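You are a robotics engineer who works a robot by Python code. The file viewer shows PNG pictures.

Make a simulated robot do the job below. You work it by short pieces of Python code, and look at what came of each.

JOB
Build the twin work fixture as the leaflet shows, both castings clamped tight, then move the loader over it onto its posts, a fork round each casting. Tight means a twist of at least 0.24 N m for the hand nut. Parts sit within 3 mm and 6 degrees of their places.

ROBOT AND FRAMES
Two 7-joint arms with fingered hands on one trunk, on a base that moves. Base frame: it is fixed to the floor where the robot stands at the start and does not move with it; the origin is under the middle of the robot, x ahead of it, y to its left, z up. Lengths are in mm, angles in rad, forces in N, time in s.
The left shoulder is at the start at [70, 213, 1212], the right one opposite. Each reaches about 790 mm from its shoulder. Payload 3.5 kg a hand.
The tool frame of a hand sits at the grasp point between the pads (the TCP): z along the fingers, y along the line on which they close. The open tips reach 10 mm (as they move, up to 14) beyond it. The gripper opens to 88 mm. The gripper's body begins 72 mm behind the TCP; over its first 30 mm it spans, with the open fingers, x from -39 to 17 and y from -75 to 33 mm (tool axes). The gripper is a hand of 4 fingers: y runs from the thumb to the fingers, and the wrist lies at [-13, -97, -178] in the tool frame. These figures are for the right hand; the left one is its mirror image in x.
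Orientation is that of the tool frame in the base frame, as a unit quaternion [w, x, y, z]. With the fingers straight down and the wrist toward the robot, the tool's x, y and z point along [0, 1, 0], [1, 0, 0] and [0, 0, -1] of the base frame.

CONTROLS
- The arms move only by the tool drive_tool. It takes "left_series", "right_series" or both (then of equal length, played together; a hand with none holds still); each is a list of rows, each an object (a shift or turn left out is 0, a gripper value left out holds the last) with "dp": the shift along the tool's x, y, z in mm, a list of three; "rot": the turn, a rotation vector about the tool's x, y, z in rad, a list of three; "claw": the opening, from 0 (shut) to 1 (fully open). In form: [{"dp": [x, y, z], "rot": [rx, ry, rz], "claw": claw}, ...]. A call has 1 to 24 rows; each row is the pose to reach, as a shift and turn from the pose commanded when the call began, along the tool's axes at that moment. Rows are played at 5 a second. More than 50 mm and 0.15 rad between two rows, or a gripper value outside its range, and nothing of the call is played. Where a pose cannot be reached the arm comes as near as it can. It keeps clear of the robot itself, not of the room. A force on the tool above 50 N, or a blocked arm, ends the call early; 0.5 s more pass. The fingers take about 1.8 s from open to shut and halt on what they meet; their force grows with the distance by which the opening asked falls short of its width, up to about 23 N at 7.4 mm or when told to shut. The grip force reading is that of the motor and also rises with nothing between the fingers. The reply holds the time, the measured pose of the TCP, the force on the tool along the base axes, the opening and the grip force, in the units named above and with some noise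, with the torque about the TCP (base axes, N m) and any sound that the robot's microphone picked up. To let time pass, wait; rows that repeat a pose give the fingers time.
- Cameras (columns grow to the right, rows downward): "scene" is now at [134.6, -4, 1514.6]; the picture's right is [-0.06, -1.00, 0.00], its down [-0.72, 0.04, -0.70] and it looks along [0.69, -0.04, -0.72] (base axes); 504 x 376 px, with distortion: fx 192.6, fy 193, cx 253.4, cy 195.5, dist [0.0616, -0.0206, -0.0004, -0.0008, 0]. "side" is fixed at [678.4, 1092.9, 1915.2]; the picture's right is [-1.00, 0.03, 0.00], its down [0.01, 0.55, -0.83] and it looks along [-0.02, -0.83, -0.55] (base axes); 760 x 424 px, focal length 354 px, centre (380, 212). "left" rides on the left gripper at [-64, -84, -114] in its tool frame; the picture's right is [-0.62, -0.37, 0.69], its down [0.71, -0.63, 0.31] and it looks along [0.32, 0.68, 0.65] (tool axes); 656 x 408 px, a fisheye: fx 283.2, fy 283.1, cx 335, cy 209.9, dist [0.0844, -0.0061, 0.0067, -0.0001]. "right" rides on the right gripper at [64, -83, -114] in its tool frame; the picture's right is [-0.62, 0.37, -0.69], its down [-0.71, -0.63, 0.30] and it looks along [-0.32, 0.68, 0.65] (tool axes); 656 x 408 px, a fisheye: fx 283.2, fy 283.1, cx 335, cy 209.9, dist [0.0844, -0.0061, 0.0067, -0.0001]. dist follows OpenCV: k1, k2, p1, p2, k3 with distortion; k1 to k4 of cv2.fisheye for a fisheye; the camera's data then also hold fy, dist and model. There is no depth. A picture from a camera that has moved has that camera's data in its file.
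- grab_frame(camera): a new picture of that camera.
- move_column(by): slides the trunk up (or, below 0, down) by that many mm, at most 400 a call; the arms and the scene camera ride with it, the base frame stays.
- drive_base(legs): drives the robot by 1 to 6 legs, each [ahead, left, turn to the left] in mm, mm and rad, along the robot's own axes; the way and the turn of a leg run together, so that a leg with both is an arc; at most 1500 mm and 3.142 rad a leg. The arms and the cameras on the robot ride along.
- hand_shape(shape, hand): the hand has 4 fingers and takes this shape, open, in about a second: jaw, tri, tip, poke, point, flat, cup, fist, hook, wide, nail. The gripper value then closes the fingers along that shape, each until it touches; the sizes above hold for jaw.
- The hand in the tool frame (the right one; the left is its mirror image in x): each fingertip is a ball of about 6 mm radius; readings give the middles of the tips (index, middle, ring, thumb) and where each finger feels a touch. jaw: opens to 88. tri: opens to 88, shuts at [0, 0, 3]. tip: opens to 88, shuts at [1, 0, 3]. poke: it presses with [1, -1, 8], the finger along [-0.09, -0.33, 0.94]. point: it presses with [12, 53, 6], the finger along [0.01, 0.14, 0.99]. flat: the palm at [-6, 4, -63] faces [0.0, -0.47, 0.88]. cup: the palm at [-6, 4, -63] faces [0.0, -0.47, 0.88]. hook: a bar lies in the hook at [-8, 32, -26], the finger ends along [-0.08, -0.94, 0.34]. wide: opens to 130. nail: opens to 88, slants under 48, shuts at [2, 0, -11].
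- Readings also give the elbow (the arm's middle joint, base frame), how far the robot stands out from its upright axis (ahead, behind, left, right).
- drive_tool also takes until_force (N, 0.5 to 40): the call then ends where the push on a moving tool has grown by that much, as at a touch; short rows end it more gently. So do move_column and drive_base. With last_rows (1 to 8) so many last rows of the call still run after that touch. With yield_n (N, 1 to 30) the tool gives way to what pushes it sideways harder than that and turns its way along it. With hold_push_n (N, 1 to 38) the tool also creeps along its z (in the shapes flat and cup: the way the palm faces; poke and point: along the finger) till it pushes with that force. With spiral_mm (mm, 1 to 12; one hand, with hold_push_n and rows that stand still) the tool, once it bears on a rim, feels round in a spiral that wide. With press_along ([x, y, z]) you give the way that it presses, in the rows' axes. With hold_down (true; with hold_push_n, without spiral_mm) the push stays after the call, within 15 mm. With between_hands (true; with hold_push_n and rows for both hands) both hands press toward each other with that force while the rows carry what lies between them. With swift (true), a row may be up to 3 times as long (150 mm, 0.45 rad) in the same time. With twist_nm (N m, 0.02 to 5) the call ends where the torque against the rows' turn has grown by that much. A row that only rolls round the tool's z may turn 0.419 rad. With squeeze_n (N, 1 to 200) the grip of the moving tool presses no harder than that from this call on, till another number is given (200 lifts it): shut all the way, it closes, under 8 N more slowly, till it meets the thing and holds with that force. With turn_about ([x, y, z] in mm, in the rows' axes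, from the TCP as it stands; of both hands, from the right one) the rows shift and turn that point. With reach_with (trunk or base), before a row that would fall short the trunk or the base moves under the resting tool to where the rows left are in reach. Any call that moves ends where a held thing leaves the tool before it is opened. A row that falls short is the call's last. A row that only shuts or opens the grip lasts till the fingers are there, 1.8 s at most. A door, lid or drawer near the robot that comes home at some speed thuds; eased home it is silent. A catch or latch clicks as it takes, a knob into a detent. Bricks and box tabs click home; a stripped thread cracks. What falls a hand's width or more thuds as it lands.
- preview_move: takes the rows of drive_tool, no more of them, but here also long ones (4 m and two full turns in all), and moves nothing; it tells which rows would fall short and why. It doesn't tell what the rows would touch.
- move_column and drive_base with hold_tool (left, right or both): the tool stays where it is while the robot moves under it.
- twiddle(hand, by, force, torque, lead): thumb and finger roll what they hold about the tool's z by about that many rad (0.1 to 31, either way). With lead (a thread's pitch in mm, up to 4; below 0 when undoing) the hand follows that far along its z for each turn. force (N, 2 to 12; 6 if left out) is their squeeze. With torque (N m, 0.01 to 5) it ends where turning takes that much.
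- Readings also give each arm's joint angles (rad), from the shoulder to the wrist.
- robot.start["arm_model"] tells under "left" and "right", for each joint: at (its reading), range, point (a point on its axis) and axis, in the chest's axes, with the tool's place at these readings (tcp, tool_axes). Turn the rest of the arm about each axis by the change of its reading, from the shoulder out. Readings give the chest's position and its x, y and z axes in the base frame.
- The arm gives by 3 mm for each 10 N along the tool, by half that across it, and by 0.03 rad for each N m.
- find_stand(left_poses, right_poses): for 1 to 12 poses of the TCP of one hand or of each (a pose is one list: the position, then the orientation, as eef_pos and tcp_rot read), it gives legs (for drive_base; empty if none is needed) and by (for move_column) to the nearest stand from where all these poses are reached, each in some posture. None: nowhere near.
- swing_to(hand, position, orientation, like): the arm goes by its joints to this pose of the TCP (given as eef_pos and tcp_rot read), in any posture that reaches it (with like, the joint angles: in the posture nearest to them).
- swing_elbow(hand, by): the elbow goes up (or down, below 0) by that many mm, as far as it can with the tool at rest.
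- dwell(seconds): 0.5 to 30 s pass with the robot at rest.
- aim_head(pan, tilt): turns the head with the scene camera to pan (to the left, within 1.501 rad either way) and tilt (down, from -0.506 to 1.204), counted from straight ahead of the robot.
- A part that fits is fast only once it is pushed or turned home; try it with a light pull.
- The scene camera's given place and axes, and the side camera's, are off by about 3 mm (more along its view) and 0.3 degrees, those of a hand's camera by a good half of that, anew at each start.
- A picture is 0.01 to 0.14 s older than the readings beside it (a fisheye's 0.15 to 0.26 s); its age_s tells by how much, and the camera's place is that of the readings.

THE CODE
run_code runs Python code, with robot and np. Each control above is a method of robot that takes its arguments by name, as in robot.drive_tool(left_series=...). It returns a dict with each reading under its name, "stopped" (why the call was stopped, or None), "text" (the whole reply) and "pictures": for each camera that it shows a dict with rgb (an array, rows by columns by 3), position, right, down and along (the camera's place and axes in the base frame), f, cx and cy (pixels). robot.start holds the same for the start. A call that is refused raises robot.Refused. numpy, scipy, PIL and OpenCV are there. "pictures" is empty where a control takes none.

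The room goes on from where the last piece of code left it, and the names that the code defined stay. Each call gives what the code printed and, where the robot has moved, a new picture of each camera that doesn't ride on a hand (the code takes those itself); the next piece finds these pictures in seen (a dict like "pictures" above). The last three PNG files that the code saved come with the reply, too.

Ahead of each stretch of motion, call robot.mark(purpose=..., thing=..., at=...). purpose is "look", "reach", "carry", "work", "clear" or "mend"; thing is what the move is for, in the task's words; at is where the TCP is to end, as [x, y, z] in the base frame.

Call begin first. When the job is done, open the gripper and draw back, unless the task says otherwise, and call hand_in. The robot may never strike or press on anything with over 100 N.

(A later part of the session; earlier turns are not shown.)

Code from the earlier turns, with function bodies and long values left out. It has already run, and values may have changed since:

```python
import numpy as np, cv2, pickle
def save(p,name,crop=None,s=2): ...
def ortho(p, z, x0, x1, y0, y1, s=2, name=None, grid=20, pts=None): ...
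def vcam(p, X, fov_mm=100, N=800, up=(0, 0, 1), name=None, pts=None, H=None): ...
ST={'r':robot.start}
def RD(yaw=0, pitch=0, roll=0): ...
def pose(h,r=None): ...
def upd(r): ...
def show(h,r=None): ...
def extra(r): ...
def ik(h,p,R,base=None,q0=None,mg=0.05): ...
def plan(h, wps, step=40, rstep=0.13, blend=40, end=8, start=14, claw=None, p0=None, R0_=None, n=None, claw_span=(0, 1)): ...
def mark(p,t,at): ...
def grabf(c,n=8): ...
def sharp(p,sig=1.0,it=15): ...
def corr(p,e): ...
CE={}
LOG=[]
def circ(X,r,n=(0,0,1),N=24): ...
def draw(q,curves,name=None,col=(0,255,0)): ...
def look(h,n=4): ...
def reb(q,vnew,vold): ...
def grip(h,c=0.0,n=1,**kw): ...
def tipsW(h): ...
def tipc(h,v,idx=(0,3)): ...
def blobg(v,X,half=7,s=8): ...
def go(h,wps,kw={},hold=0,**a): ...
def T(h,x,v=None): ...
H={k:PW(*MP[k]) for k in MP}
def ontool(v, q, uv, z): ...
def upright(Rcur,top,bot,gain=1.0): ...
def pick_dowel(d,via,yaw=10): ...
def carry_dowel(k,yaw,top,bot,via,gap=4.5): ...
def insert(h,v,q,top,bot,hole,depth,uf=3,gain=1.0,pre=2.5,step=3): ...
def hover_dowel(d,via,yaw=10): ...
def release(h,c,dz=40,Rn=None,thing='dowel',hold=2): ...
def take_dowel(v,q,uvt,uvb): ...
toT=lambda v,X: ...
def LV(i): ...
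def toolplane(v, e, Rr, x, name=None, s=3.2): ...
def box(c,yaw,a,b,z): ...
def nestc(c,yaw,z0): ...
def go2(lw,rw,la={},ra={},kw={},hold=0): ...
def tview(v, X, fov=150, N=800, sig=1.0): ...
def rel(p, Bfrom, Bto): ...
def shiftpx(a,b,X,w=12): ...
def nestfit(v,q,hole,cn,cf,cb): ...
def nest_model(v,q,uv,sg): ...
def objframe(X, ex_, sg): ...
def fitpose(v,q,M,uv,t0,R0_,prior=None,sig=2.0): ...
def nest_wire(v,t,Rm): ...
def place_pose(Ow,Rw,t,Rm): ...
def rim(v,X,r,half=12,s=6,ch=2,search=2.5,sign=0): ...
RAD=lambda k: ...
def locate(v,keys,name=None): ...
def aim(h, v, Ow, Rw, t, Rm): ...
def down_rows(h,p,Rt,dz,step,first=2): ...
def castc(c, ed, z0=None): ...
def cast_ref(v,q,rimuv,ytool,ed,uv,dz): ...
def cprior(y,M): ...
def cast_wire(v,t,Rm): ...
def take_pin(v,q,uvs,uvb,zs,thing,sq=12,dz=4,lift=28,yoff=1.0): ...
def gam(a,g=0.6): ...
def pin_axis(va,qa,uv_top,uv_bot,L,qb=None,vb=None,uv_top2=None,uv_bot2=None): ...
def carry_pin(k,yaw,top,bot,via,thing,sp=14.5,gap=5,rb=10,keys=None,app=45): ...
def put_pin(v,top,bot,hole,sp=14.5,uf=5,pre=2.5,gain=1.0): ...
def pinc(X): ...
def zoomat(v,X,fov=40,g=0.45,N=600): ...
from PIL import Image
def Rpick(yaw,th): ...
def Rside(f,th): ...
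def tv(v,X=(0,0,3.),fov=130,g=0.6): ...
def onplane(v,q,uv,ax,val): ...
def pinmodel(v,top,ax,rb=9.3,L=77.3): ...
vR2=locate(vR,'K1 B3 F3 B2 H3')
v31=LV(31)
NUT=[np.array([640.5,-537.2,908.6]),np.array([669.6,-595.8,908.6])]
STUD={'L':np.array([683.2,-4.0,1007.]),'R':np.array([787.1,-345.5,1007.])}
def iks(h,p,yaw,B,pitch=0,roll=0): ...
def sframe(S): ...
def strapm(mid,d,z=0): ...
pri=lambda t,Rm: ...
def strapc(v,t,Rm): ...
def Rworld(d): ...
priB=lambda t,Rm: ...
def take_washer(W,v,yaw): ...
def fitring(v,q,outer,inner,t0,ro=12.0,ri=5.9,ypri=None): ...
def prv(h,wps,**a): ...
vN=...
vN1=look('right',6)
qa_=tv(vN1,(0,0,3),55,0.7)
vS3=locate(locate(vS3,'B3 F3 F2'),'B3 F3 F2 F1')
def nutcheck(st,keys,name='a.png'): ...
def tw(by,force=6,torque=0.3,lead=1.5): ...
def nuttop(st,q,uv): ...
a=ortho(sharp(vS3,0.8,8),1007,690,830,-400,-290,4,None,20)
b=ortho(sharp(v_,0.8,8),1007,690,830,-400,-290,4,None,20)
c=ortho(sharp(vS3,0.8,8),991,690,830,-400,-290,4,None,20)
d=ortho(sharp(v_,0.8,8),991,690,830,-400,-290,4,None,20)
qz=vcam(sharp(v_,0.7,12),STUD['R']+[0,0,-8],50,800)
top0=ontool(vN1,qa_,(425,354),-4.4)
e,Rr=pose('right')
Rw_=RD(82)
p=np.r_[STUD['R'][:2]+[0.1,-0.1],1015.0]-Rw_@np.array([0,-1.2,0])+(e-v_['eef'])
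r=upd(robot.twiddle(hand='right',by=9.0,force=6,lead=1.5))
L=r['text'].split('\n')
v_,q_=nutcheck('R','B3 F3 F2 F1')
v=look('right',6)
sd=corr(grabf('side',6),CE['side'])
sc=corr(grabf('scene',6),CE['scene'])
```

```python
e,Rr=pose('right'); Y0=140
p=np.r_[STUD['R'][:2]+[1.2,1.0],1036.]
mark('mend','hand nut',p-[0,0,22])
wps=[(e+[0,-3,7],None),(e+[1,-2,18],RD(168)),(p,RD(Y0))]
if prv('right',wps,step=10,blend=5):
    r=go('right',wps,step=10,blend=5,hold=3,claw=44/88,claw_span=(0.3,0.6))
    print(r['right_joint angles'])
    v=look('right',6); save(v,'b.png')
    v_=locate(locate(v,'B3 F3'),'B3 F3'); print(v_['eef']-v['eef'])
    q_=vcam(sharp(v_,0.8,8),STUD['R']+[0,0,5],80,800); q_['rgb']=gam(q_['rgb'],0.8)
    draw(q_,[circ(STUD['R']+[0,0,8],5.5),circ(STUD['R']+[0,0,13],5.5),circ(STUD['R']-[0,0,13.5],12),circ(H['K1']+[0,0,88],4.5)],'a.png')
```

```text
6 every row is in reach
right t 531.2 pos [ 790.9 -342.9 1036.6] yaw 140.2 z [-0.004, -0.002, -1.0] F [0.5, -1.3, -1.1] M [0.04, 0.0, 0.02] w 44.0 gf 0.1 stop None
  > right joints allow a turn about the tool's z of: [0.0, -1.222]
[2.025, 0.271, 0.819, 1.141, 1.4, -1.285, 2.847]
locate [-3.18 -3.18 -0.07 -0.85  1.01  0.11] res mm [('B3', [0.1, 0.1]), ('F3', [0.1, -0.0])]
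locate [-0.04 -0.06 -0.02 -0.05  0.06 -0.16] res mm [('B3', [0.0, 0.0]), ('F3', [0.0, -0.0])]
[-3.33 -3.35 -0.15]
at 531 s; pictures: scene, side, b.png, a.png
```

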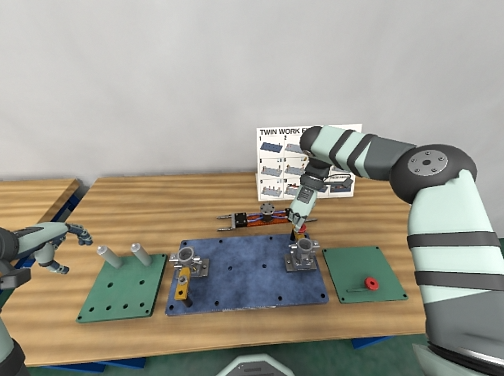

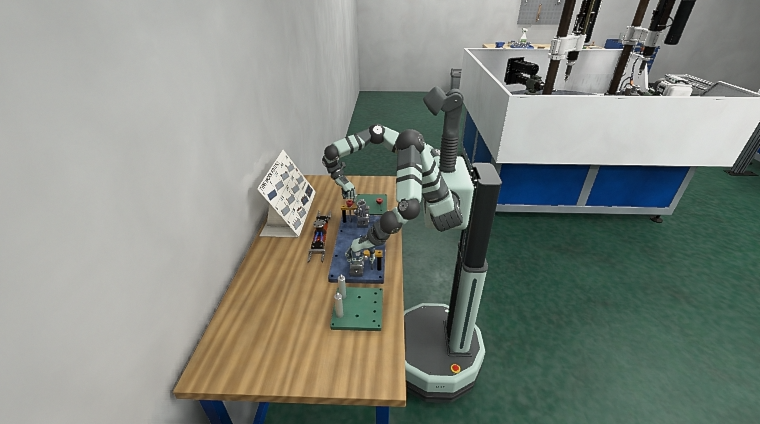

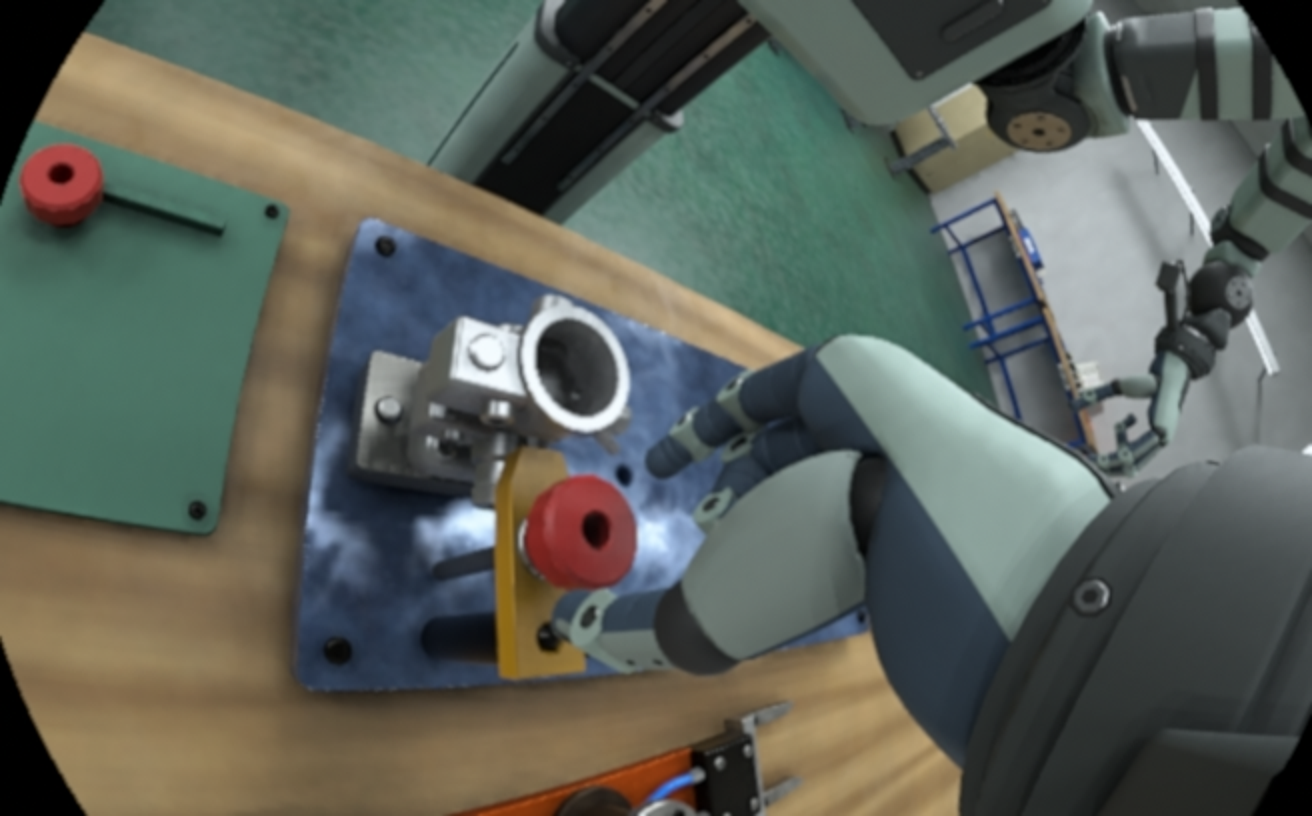

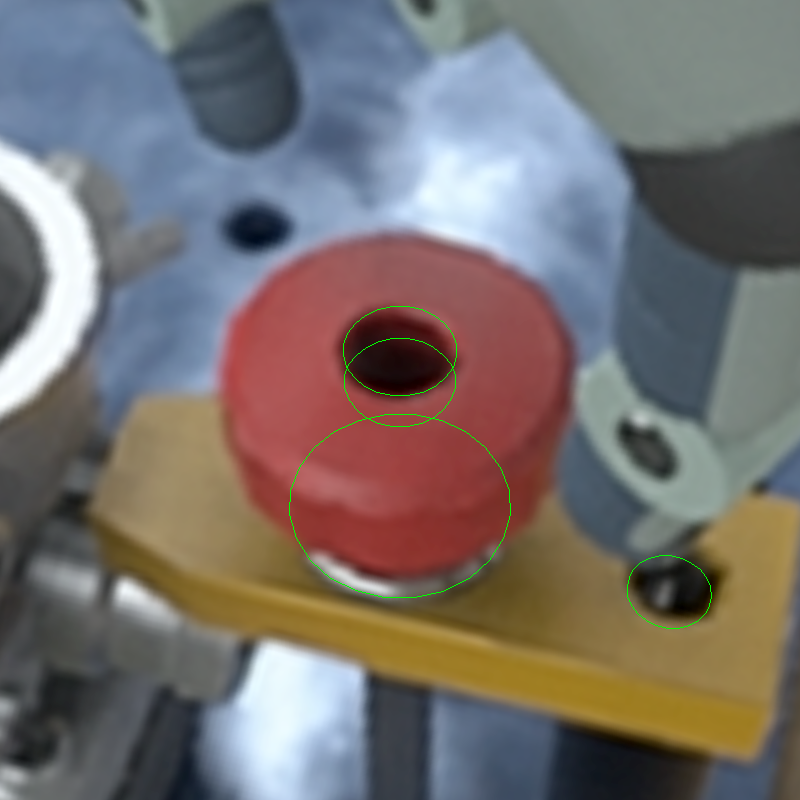

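```python
for tot in (1.2,2.4,3.6,4.4,5.2):
    n=int(np.ceil(tot/0.3)); t=robot.preview_move(right_series=[{'rot':[0,0,-tot*(i+1)/n]} for i in range(n)])['text']; print(tot,t[:420].replace('\n',' | '))
q=np.array(ST['r']['right_joint angles']); B=tuple(ST['r']['robot x, y, heading'])
for y_ in range(140,460,20):
    q,er,el=ik('right',np.array([790,-344,1036.]),RD(y_),B,q); print(y_-360,q,er,el)
```

```text
1.2 every row is in reach | right fingertips at the last pose, as now bent (base frame): [[766.0, -356.0, 1033.0], [790.0, -335.0, 1076.0], [786.0, -322.0, 1082.0], [816.0, -329.0, 1034.0]]
2.4 right hand would fall short: row 5 (row 5: the arm would meet the robot's body; short by 0.0 mm and 0.262 rad; another posture of the arm reaches the last pose; with reach_with the robot looks for a place from which the rows are in reach) | right fingertips at the last pose, as now bent (base frame): [[794.0, -371.0, 1033.0], [783.0, -341.0, 1076.0], [769.0, -340.0, 1082.0], [787.0, -314.0, 1034.0]]
3.6 right hand would fall short: row 5 (row 5: the arm would meet the robot's body; short by 0.0 mm and 0.262 rad; another posture of the arm reaches the last pose; with reach_with the robot looks for a place from which the rows are in reach) | right fingertips at the last pose, as now bent (base frame): [[818.0, -349.0, 1033.0], [786.0, -349.0, 1076.0], [780.0, -362.0, 1082.0], [762.0, -336.0, 1034.0]]
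4.4 right hand would fall short: row 5 (row 5: the arm would meet the robot's body; short by 0.0 mm and 0.227 rad; another posture of the arm reaches the last pose; with reach_with the robot looks for a place from which the rows are in reach) | right fingertips at the last pose, as now bent (base frame): [[814.0, -328.0, 1033.0], [792.0, -350.0, 1076.0], [797.0, -364.0, 1082.0], [766.0, -358.0, 1034.0]]
5.2 right hand would fall short: row 5 (row 5: the arm would meet the robot's body; short by 0.0 mm and 0.209 rad; another posture of the arm reaches the last pose; with reach_with the robot looks for a place from which the rows are in reach) | right fingertips at the last pose, as now bent (base frame): [[796.0, -315.0, 1033.0], [797.0, -347.0, 1076.0], [810.0, -353.0, 1082.0], [784.0, -371.0, 1034.0]]
-220 [ 2.02  0.21  0.74  1.09  1.36 -1.36  2.84] 0.0 [ 650.18 -431.75 1320.98]
-200 [ 2.1  -0.01  0.38  1.12  1.04 -1.59  2.68] 0.0 [ 649.38 -375.47 1338.41]
-180 [ 2.14 -0.16  0.21  1.16  0.84 -1.63  2.51] 0.0 [ 643.28 -333.74 1345.62]
-160 [ 2.2  -0.29  0.11  1.25  0.69 -1.56  2.32] 0.0 [ 631.35 -299.43 1354.23]
-140 [ 2.16 -0.35  0.21  1.22  1.24 -1.36  1.61] 3.2 [ 631.17 -279.42 1342.66]
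-120 [ 2.26 -0.34  0.33  1.4   1.15 -1.12  1.52] 0.0 [ 616.83 -279.03 1366.73]
-100 [ 2.37 -0.3   0.42  1.61  1.03 -0.86  1.43] 0.0 [ 599.85 -286.11 1393.33]
-80 [ 2.47 -0.26  0.46  1.8   0.92 -0.6   1.3 ] 0.0 [ 582.57 -295.46 1415.99]
-60 [ 2.54 -0.2   0.47  1.98  0.81 -0.34  1.11] 0.0 [ 567.24 -310.22 1434.57]
-40 [ 2.6  -0.12  0.44  2.11  0.68 -0.09  0.85] 0.0 [ 555.87 -334.7  1448.64]
-20 [2.63 0.01 0.38 2.2  0.52 0.11 0.47] 0.0 [ 548.41 -373.94 1456.61]
0 [ 2.64  0.18  0.3   2.22  0.32  0.19 -0.02] 0.0 [ 542.09 -426.03 1454.63]
20 [ 2.63  0.34  0.22  2.18  0.11  0.11 -0.52] 0.0 [ 536.94 -472.97 1442.48]
40 [ 2.59  0.43  0.17  2.09 -0.05 -0.11 -0.92] 0.0 [ 538.42 -499.41 1427.79]
60 [ 2.53  0.45  0.15  1.96 -0.18 -0.38 -1.21] 0.0 [ 549.59 -506.64 1414.56]
80 [ 2.45  0.42  0.15  1.8  -0.28 -0.66 -1.44] 0.0 [ 568.35 -500.9  1401.49]
at 531 s; pictures: scene, side
```

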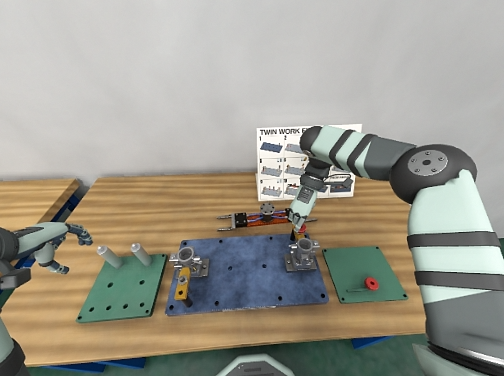

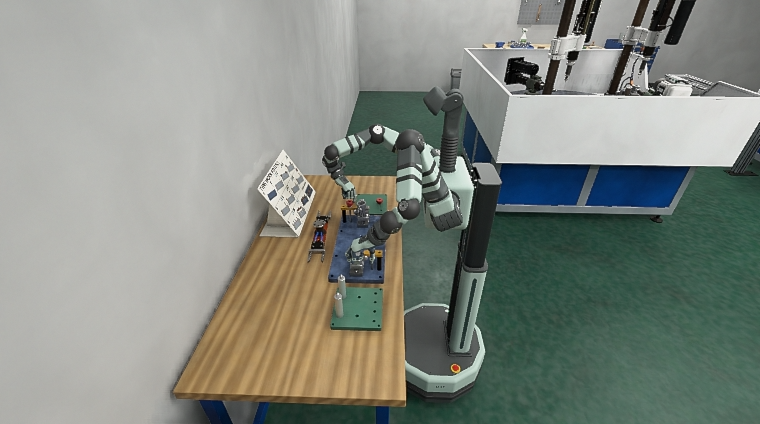

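```python
e,Rr=pose('right'); p=e+(np.r_[STUD['R'][:2]+[0.1,-0.1],1015.0]-v_['eef'])
mark('work','hand nut',p)
r=go('right',[(p+[0,0,14],RD(185)),(p,RD(205))],step=8,hold=2,kw=dict(until_force=4))
v=look('right',4); print(r['right_joint angles'])
q=tv(v,(0,0,0),90,0.8); draw(q,[circ(T('',np.array([0,0,-4.5]),v),17.6),circ(T('',np.array([0,0,-4.5]),v),5.5)],'a.png')
```

```text
right t 534.3 pos [ 790.7 -342.7 1015. ] yaw -155.3 z [0.003, -0.002, -1.0] F [0.3, -0.4, 0.4] M [-0.03, 0.03, 0.0] w 44.0 gf 0.1 stop None
  > right joints allow a turn about the tool's z of: [1.222, -0.175]
[2.189, -0.278, 0.173, 1.312, 0.792, -1.445, 2.211]
at 534 s; pictures: scene, side, a.png
```

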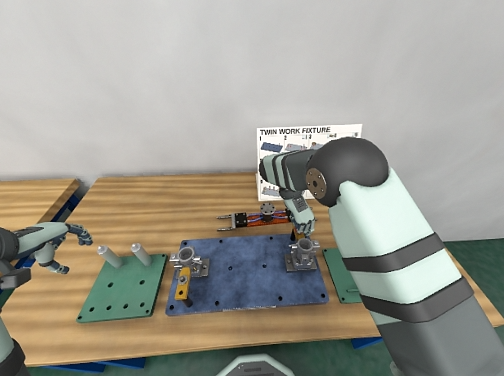

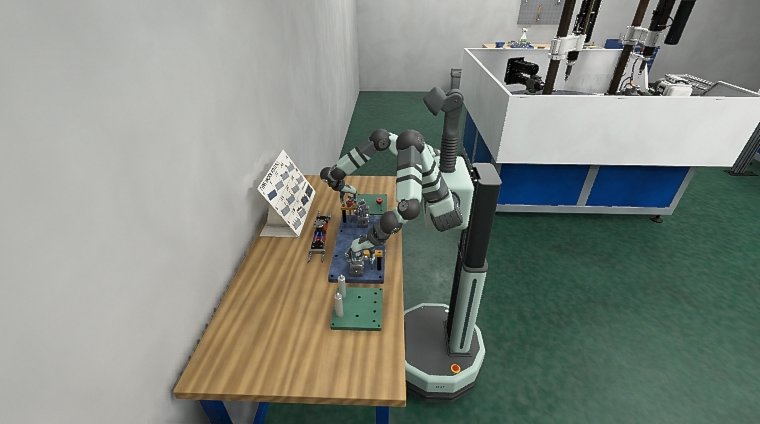

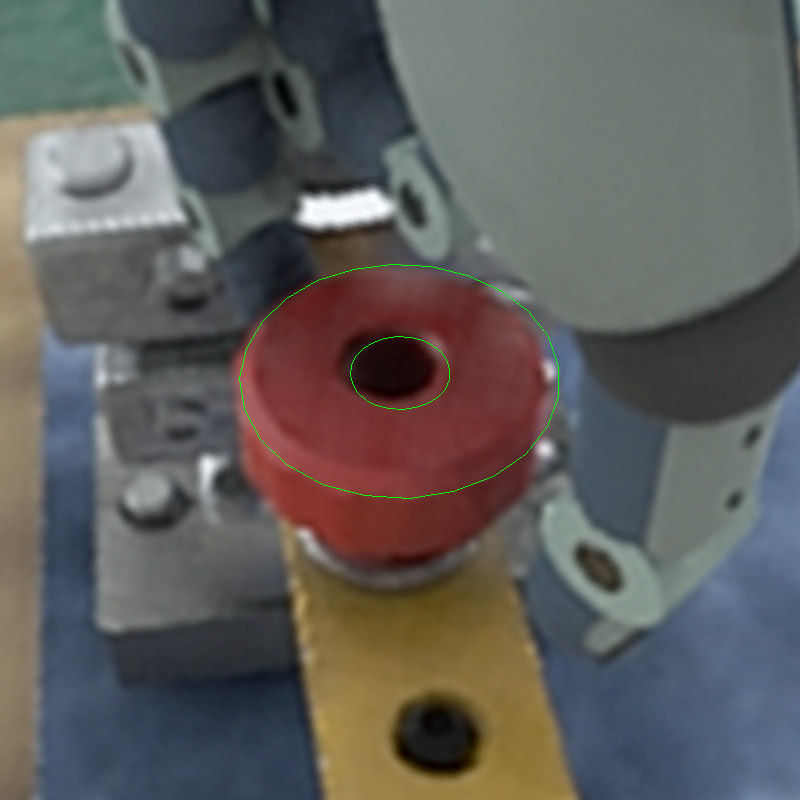

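```python
r=upd(robot.drive_tool(right_series=[{'dp':[0,2.2,0],'claw':0.42},{'dp':[0,2.2,0],'claw':0.0}],squeeze_n=18)); show('right'); extra(r)
def turn(a,n,tq=0.33,hold=0):
    rows=[{'rot':[0,0,a*(i+1)/n]} for i in range(n)]+[{'rot':[0,0,a]}]*hold
    r=upd(robot.drive_tool(right_series=rows,**({'twist_nm':tq} if tq else {}))); show('right'); extra(r); return r
r=turn(1.05,10); print(r['right_fingertips'])
v=look('right',4); q=tv(v,(0,0,0),90,0.8); draw(q,[circ(T('',np.array([0,0,-4.5]),v),5.5)],'a.png')
```

```text
right t 535.6 pos [ 788.8 -343.4 1014.9] yaw -155.3 z [0.003, -0.002, -1.0] F [-0.5, -0.4, 0.2] M [-0.06, 0.01, 0.06] w 29.1 gf 18.0 stop None
  > right_touch: [[-0.2, 17.2, 2.2], -, -, [1.1, -16.5, 2.0]]
  > right joints allow a turn about the tool's z of: [1.222, -0.175]
right t 538.9 pos [ 789.  -343.3 1014.6] yaw 145.2 z [-0.004, -0.002, -1.0] F [2.9, 0.6, 1.1] M [-0.01, -0.03, 0.35] w 24.7 gf 18.0 stop None
  > right_touch: [[1.2, 15.8, 3.8], -, -, [0.6, -17.5, 1.7]]
  > right joints allow a turn about the tool's z of: [0.175, -1.222]
[[1.4, 19.0, 2.6], [-6.9, -1.9, -48.5], [-20.5, -2.3, -55.4], [-0.9, -20.1, 2.2]]
at 539 s; pictures: scene, side, a.png
```

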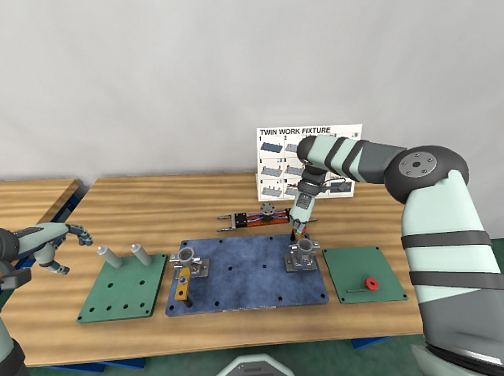

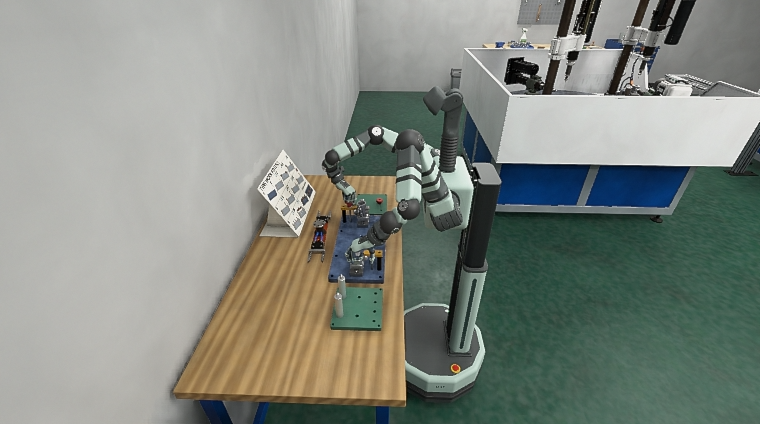

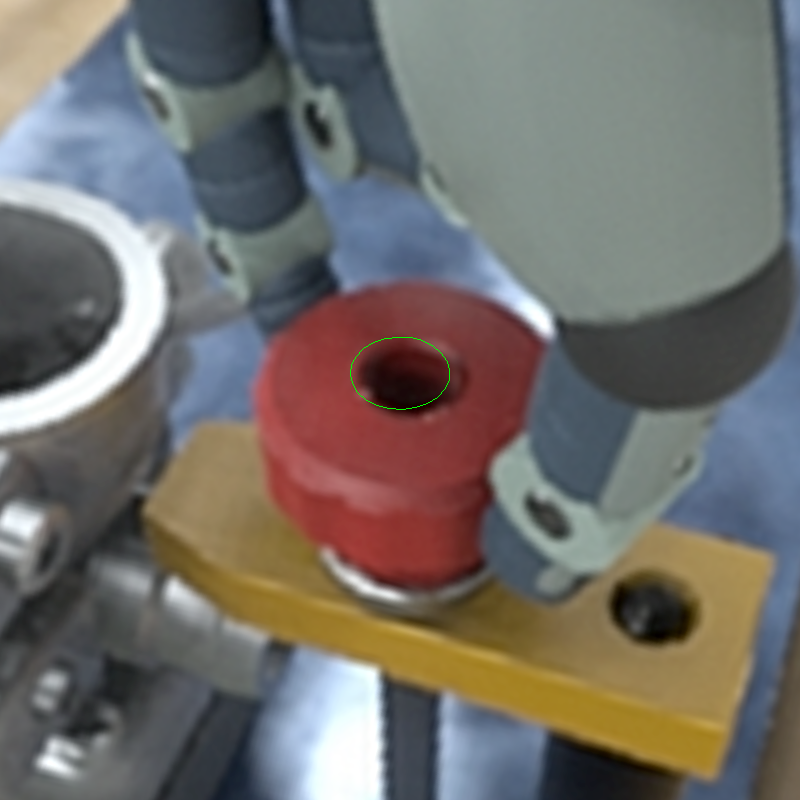

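```python
n=len(LOG); print([(i,LV(i)['position'].round().tolist()) for i in range(n-22,n)])
vnow=LV(n-1)
cands=[vR2,v31,LV(n-3),LV(n-4),vN,LV(n-1)]
ims=[]
for w_ in cands:
    qq=vcam(sharp(w_,0.7,10),np.array([640.5,-537.2,899.]),60,500); qq['rgb']=gam(qq['rgb'],0.7); ims.append(np.array(draw(qq,[circ([640.5,-537.2,909],5.5),circ([640.5,-537.2,888],11)])))
Image.fromarray(np.vstack([np.hstack(ims[:3]),np.hstack(ims[3:])])).save('a.png')
```

```text
[(128, [635.0, -487.0, 1031.0]), (129, [624.0, -477.0, 1070.0]), (130, [625.0, 141.0, 1231.0]), (131, [598.0, -339.0, 1169.0]), (132, [625.0, 142.0, 1232.0]), (133, [598.0, -63.0, 1130.0]), (134, [625.0, 143.0, 1232.0]), (135, [601.0, -61.0, 1106.0]), (136, [625.0, 143.0, 1232.0]), (137, [613.0, -103.0, 1169.0]), (138, [574.0, -638.0, 1056.0]), (139, [575.0, -633.0, 1020.0]), (140, [576.0, -633.0, 1052.0]), (141, [713.0, -415.0, 1153.0]), (142, [714.0, -416.0, 1135.0]), (143, [714.0, -416.0, 1135.0]), (144, [698.0, -425.0, 1132.0]), (145, [866.0, -433.0, 1134.0]), (146, [866.0, -433.0, 1134.0]), (147, [815.0, -446.0, 1153.0]), (148, [894.0, -365.0, 1132.0]), (149, [822.0, -444.0, 1131.0])]
at 539 s; pictures: a.png
```

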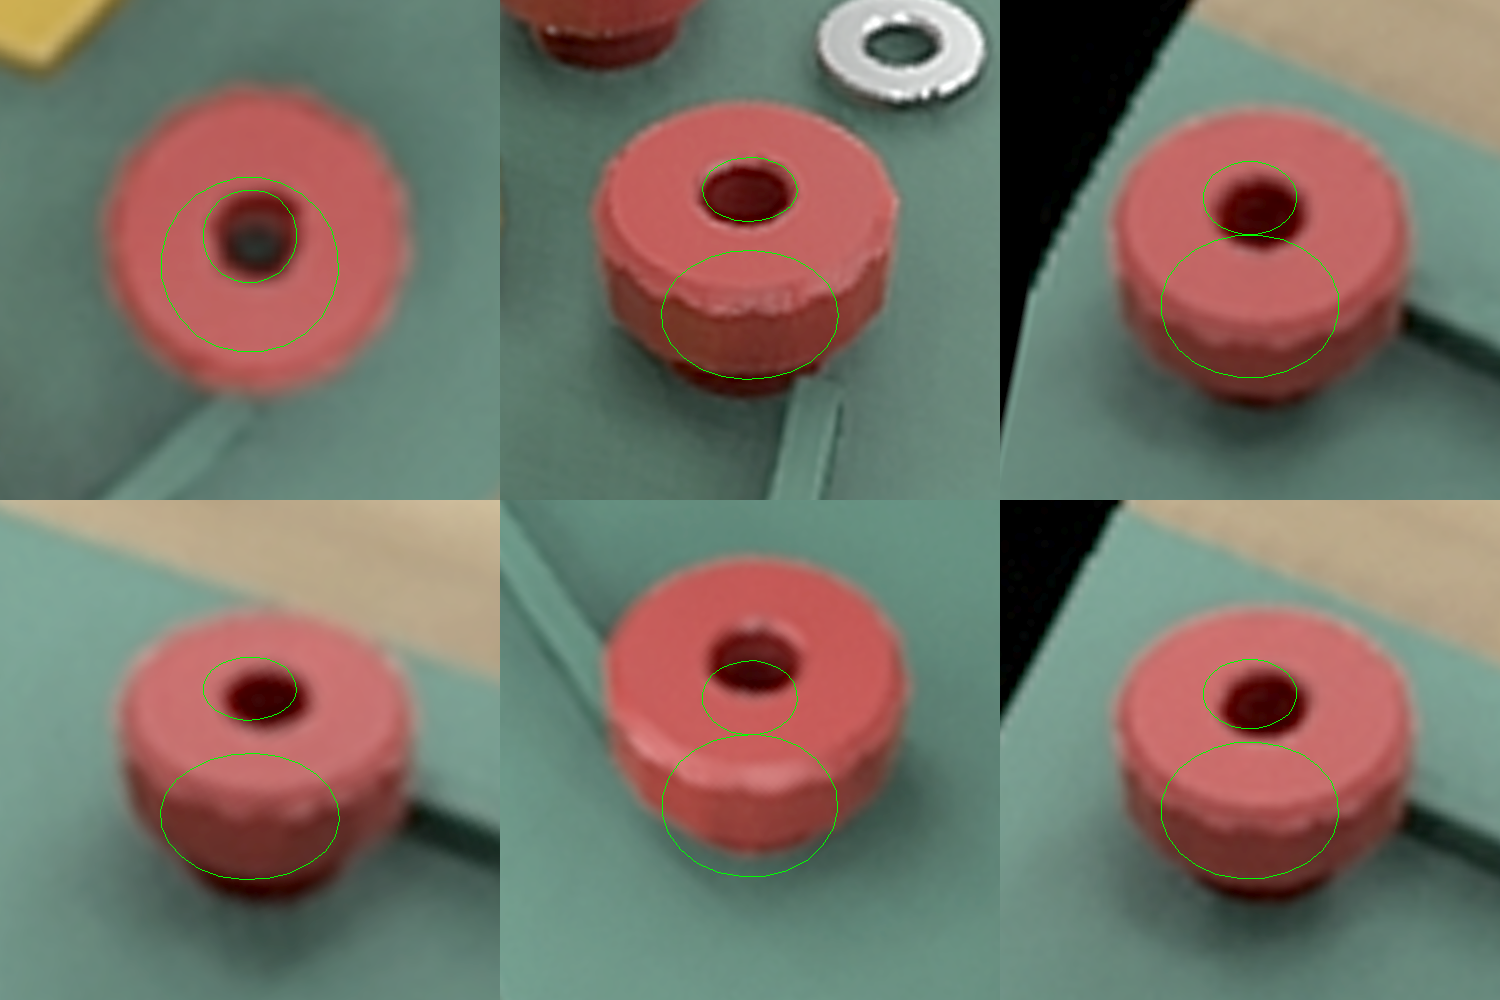

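```python
for i in range(5):
    g=robot.grab_frame(camera='right'); print(g.get('clock'),g.get('right_moment'),g.get('right_wrist_force'))
print(g['text'][:600])
```

```text
None None None
None None None
None None None
None None None
None None None
taken
at 539 s; pictures: none, as the robot has not moved
```

```python
r=upd(robot.drive_tool(right_series=[{'rot':[0,0,0.04*(i+1)],'claw':0} for i in range(3)],squeeze_n=22,twist_nm=0.12)); show('right'); extra(r); print(r['text'].count('sound'))
v2=look('right',6); q=tv(v2,(0,0,0),55,0.6); draw(q,[],'a.png'); draw(tv(vnow,(0,0,0),55,0.6),[],'b.png')
```

```text
right t 539.9 pos [ 788.8 -343.7 1014.7] yaw 138.4 z [0.004, -0.0, -1.0] F [3.9, 2.8, -0.1] M [-0.02, -0.01, 0.35] w 23.7 gf 22.3 stop None
  > right_touch: [[-1.5, 15.8, 3.2], -, -, [0.5, -16.9, 1.8]]
  > right joints allow a turn about the tool's z of: [0.0, -1.396]
0
at 540 s; pictures: scene, side, a.png, b.png
```

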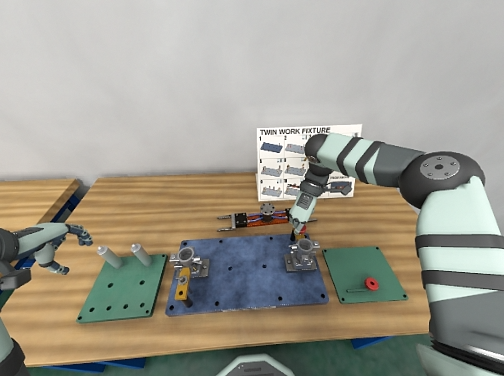

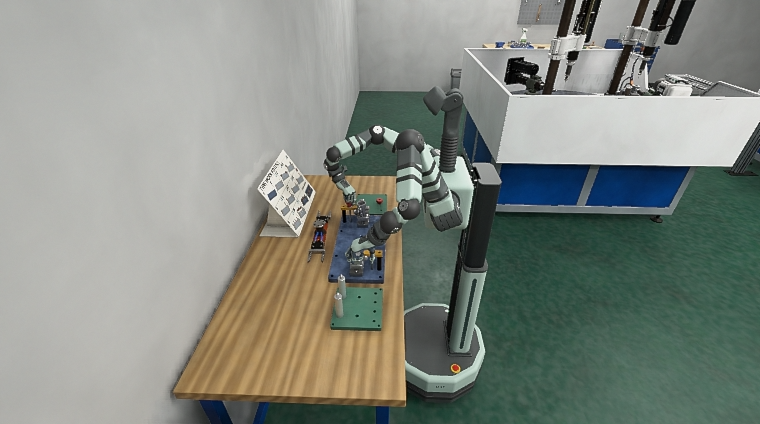

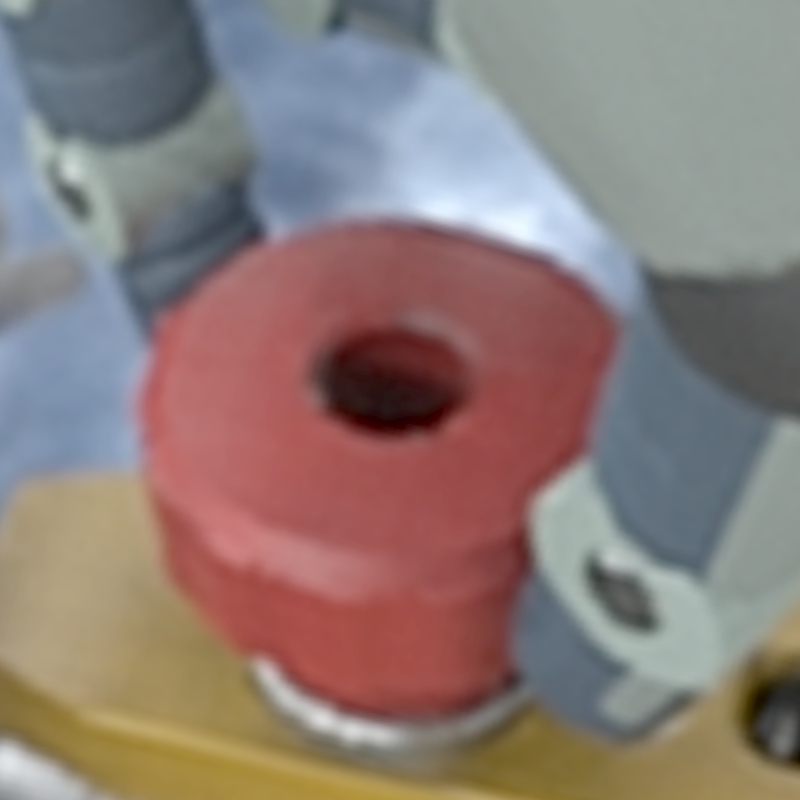

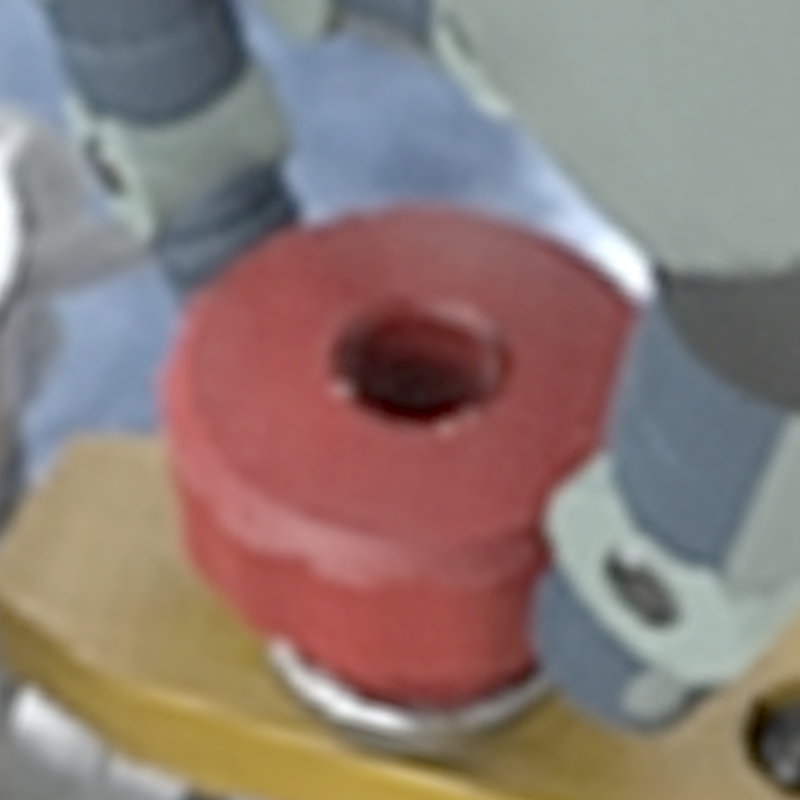

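```python
for B in [(290,-70,-0.06),(290,0,-0.06),(290,60,-0.06),(330,0,-0.06)]:
    q=np.array([2.4,0.2,0.6,2.0,0,-0.3,-1.2]); out=[]
    for y_ in (150,120,90,60,30,0,-30):
        q,er,el=ik('right',np.array([684,-4,1015.]),RD(y_),B,q); out.append((y_,round(er,1),q[[1,3,6]].round(2).tolist()))
    print(B,out)
e,Rr=pose('right'); N1=NUT[0]+[3,2,0]
wA=[(e+[0,0,30],None),(np.array([790,-420,1055.]),RD(175)),(np.array([770,-500,1050.]),RD(225)),(np.array([745,-545,1030.]),RD(280))]
wB=[(np.array([705,-565,1000.]),RD(340)),(N1+[15,-8,60],RD(35)),(N1+[0,0,32],RD(55))]
kw=dict(step=40,blend=20,rstep=0.148)
print(prv('right',wA,**kw))
q=np.array(ST['r']['right_joint angles']); B=tuple(ST['r']['robot x, y, heading'])
for p_,R_,c_ in plan('right',wA+wB,**kw)[::3]:
    q,er,el=ik('right',p_,R_,B,q); print(p_.round(),q,round(er,1))
```

```text
(290, -70, -0.06) [(150, 0.0, [-0.21, 1.33, -1.81]), (120, 0.0, [-0.06, 1.61, -1.52]), (90, 0.0, [0.01, 1.86, -1.16]), (60, 0.0, [-0.03, 2.03, -0.65]), (30, 0.0, [-0.2, 2.08, 0.06]), (0, 0.0, [-0.35, 1.96, 0.64]), (-30, 17.9, [-0.35, 1.75, 0.9])]
(290, 0, -0.06) [(150, 0.0, [-0.08, 1.51, -1.93]), (120, 0.0, [0.07, 1.74, -1.63]), (90, 0.0, [0.15, 1.98, -1.29]), (60, 0.0, [0.12, 2.17, -0.8]), (30, 0.0, [-0.07, 2.25, -0.06]), (0, 0.0, [-0.31, 2.2, 0.68]), (-30, 0.0, [-0.35, 1.99, 1.06])]
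(290, 60, -0.06) [(150, 0.0, [0.0, 1.62, -2.06]), (120, 0.0, [0.17, 1.81, -1.74]), (90, 0.0, [0.27, 2.04, -1.41]), (60, 0.0, [0.25, 2.24, -0.97]), (30, 0.0, [0.06, 2.35, -0.26]), (0, 0.0, [-0.24, 2.34, 0.59]), (-30, 0.0, [-0.35, 2.2, 1.12])]
(330, 0, -0.06) [(150, 0.0, [-0.06, 1.71, -1.96]), (120, 0.0, [0.09, 1.92, -1.64]), (90, 0.0, [0.16, 2.14, -1.27]), (60, 0.0, [0.1, 2.31, -0.75]), (30, 0.0, [-0.15, 2.38, 0.07]), (0, 0.0, [-0.35, 2.32, 0.83]), (-30, 0.0, [-0.35, 2.11, 1.19])]
21 every row is in reach
True
[ 789. -344. 1028.] [ 2.01  0.27  0.81  1.14  1.31 -1.28  2.94] 0.0
[ 789. -383. 1050.] [ 2.15  0.06  0.3   1.16  0.95 -1.61  2.72] 0.0
[ 787. -431. 1054.] [ 2.2  -0.09 -0.02  1.23  0.65 -1.63  2.41] 0.0
[ 777. -471. 1052.] [ 2.27 -0.19 -0.17  1.42  0.5  -1.41  2.1 ] 0.0
[ 767. -506. 1048.] [ 2.36 -0.26 -0.25  1.66  0.39 -1.07  1.8 ] 0.0
[ 756. -526. 1038.] [ 2.45 -0.31 -0.28  1.9   0.29 -0.66  1.51] 0.0
[ 744. -545. 1029.] [ 2.51 -0.28 -0.34  2.11  0.19 -0.23  1.16] 0.0
[ 727. -554. 1017.] [ 2.55 -0.15 -0.43  2.27  0.03  0.16  0.67] 0.0
[ 711. -562. 1004.] [ 2.61  0.12 -0.58  2.33 -0.24  0.35 -0.07] 0.0
[ 691. -558.  991.] [ 2.66  0.37 -0.72  2.3  -0.51  0.23 -0.78] 0.0
[ 670. -549.  976.] [ 2.65  0.51 -0.8   2.23 -0.67 -0.04 -1.26] 0.0
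[ 651. -539.  955.] [ 2.55  0.57 -0.79  2.12 -0.75 -0.29 -1.58] 0.0
[ 644. -535.  941.] [ 2.47  0.59 -0.76  2.07 -0.77 -0.38 -1.71] 0.0
at 540 s; pictures: scene, side
```

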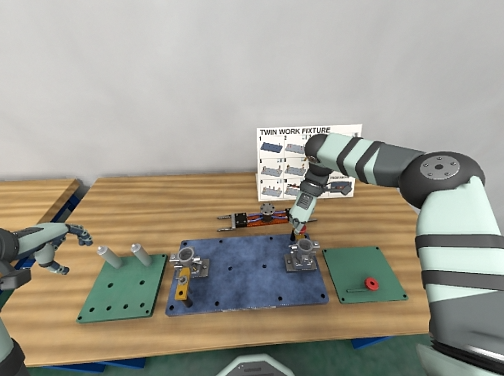

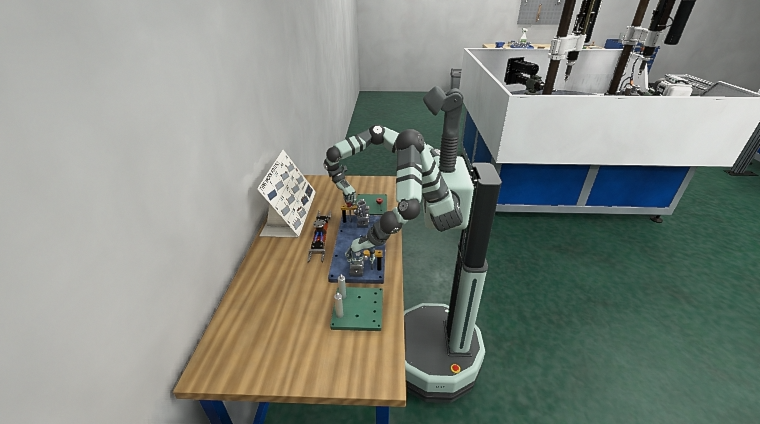

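```python
mark('clear','hand nut',e+[0,0,30]); grip('right',45/88,1)
mark('reach','hand nut',NUT[0]-[0,0,3])
e,Rr=pose('right'); wA[0]=(e+[0,0,30],None)
r=go('right',wA,end=30,claw=50/88,claw_span=(0.4,0.8),**kw)
if 'out of reach' not in r['text'] and prv('right',wB,**kw):
    r=go('right',wB,start=30,hold=2,**kw)
    vN=look('right',6); ortho(sharp(vN,0.8,8),910.5,590,690,-590,-490,8,'b.png',10)
    qg=vcam(sharp(vN,0.7,12),STUD['R']+[0,0,-8],90,800); qg['rgb']=gam(qg['rgb'],0.7); draw(qg,[],'a.png')
```

```text
right t 542.1 pos [ 788.9 -344.4 1014.2] yaw 138.4 z [0.003, -0.001, -1.0] F [0.8, -0.1, -0.2] M [-0.02, 0.06, -0.01] w 45.1 gf 0.1 stop None
  > right joints allow a turn about the tool's z of: [0.0, -1.396]
  tips [[0.9, 27.9, 4.1], [-6.9, -3.3, -40.8], [-21.2, -6.0, -46.9], [0.8, -28.6, 1.4]]
right t 546.6 pos [ 742.4 -543.7 1030.1] yaw -80.5 z [-0.004, 0.002, -1.0] F [0.7, -0.2, -0.5] M [0.0, 0.02, -0.02] w 51.0 gf 0.0 stop None
  > right joints allow a turn about the tool's z of: [2.967, -4.887]
19 every row is in reach
right t 551.8 pos [ 644.  -535.4  939.5] yaw 55.0 z [0.0, 0.008, -1.0] F [0.5, -0.4, 0.7] M [0.03, -0.02, 0.01] w 51.0 gf 0.1 stop None
  > right joints allow a turn about the tool's z of: [1.222, -2.094]
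at 552 s; pictures: scene, side, b.png, a.png
```

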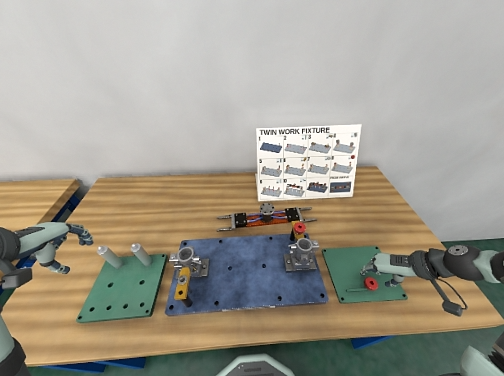

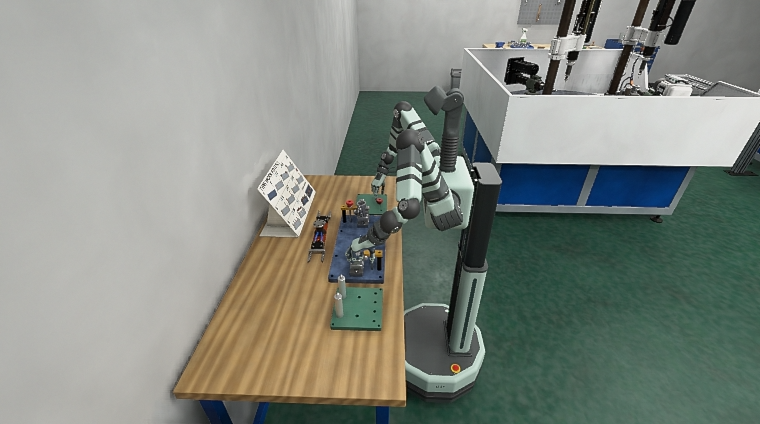

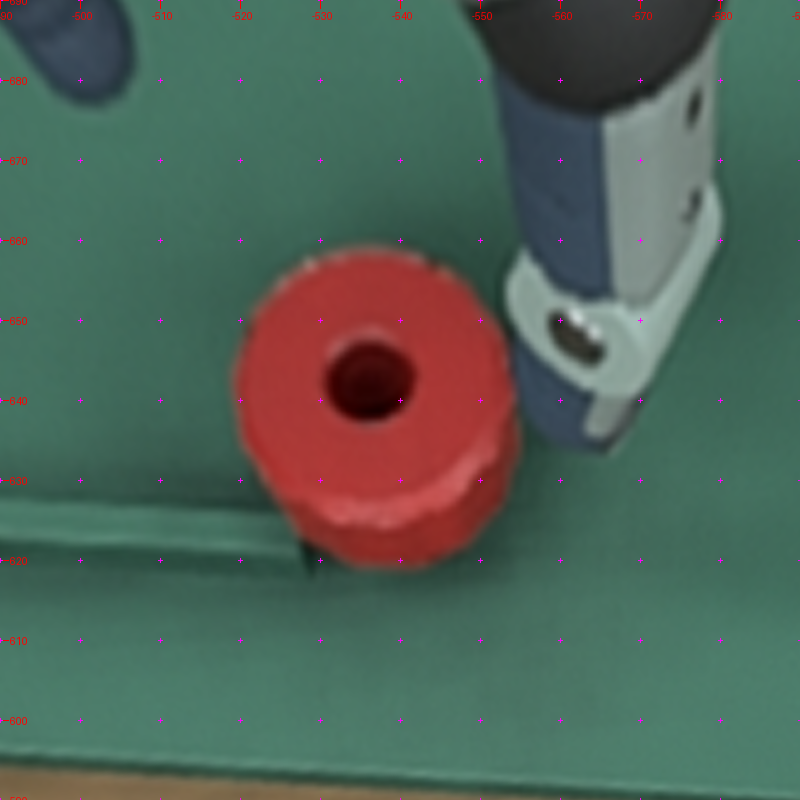

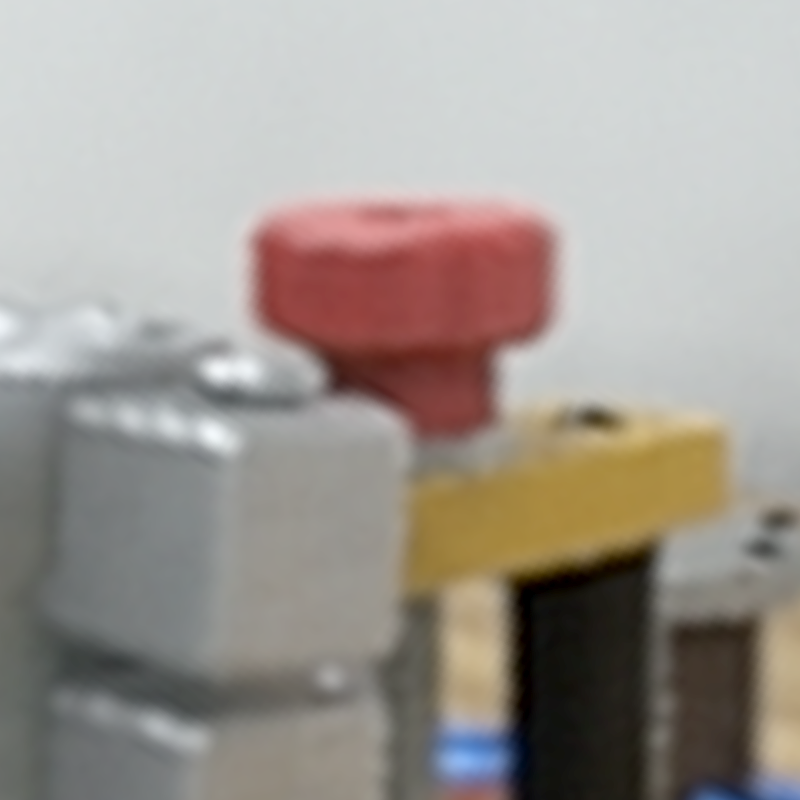

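```python
e,Rr=pose('right'); g=np.array([642.1,-536.3,906.3])-RD(55)@np.array([0.3,-1.7,0])+(e-vN['eef'])
r=go('right',[(g+[0,0,14],RD(55)),(g,RD(55))],step=10,hold=2,end=4,blend=6,kw=dict(until_force=3))
vN1=look('right',6); q=tv(vN1,(0,0,0),90,0.8); draw(q,[circ(T('',np.array([0.3,-2.2,-4.4]),vN1),17.6),circ(T('',np.array([0.3,-2.2,-4.4]),vN1),5.5)],'a.png')
```

```text
right t 553.7 pos [ 644.  -534.7  906.6] yaw 55.0 z [-0.003, -0.003, -1.0] F [0.0, 0.8, 0.1] M [-0.01, -0.01, -0.01] w 51.0 gf 0.2 stop None
  > right joints allow a turn about the tool's z of: [1.396, -2.094]
at 554 s; pictures: scene, side, a.png
```

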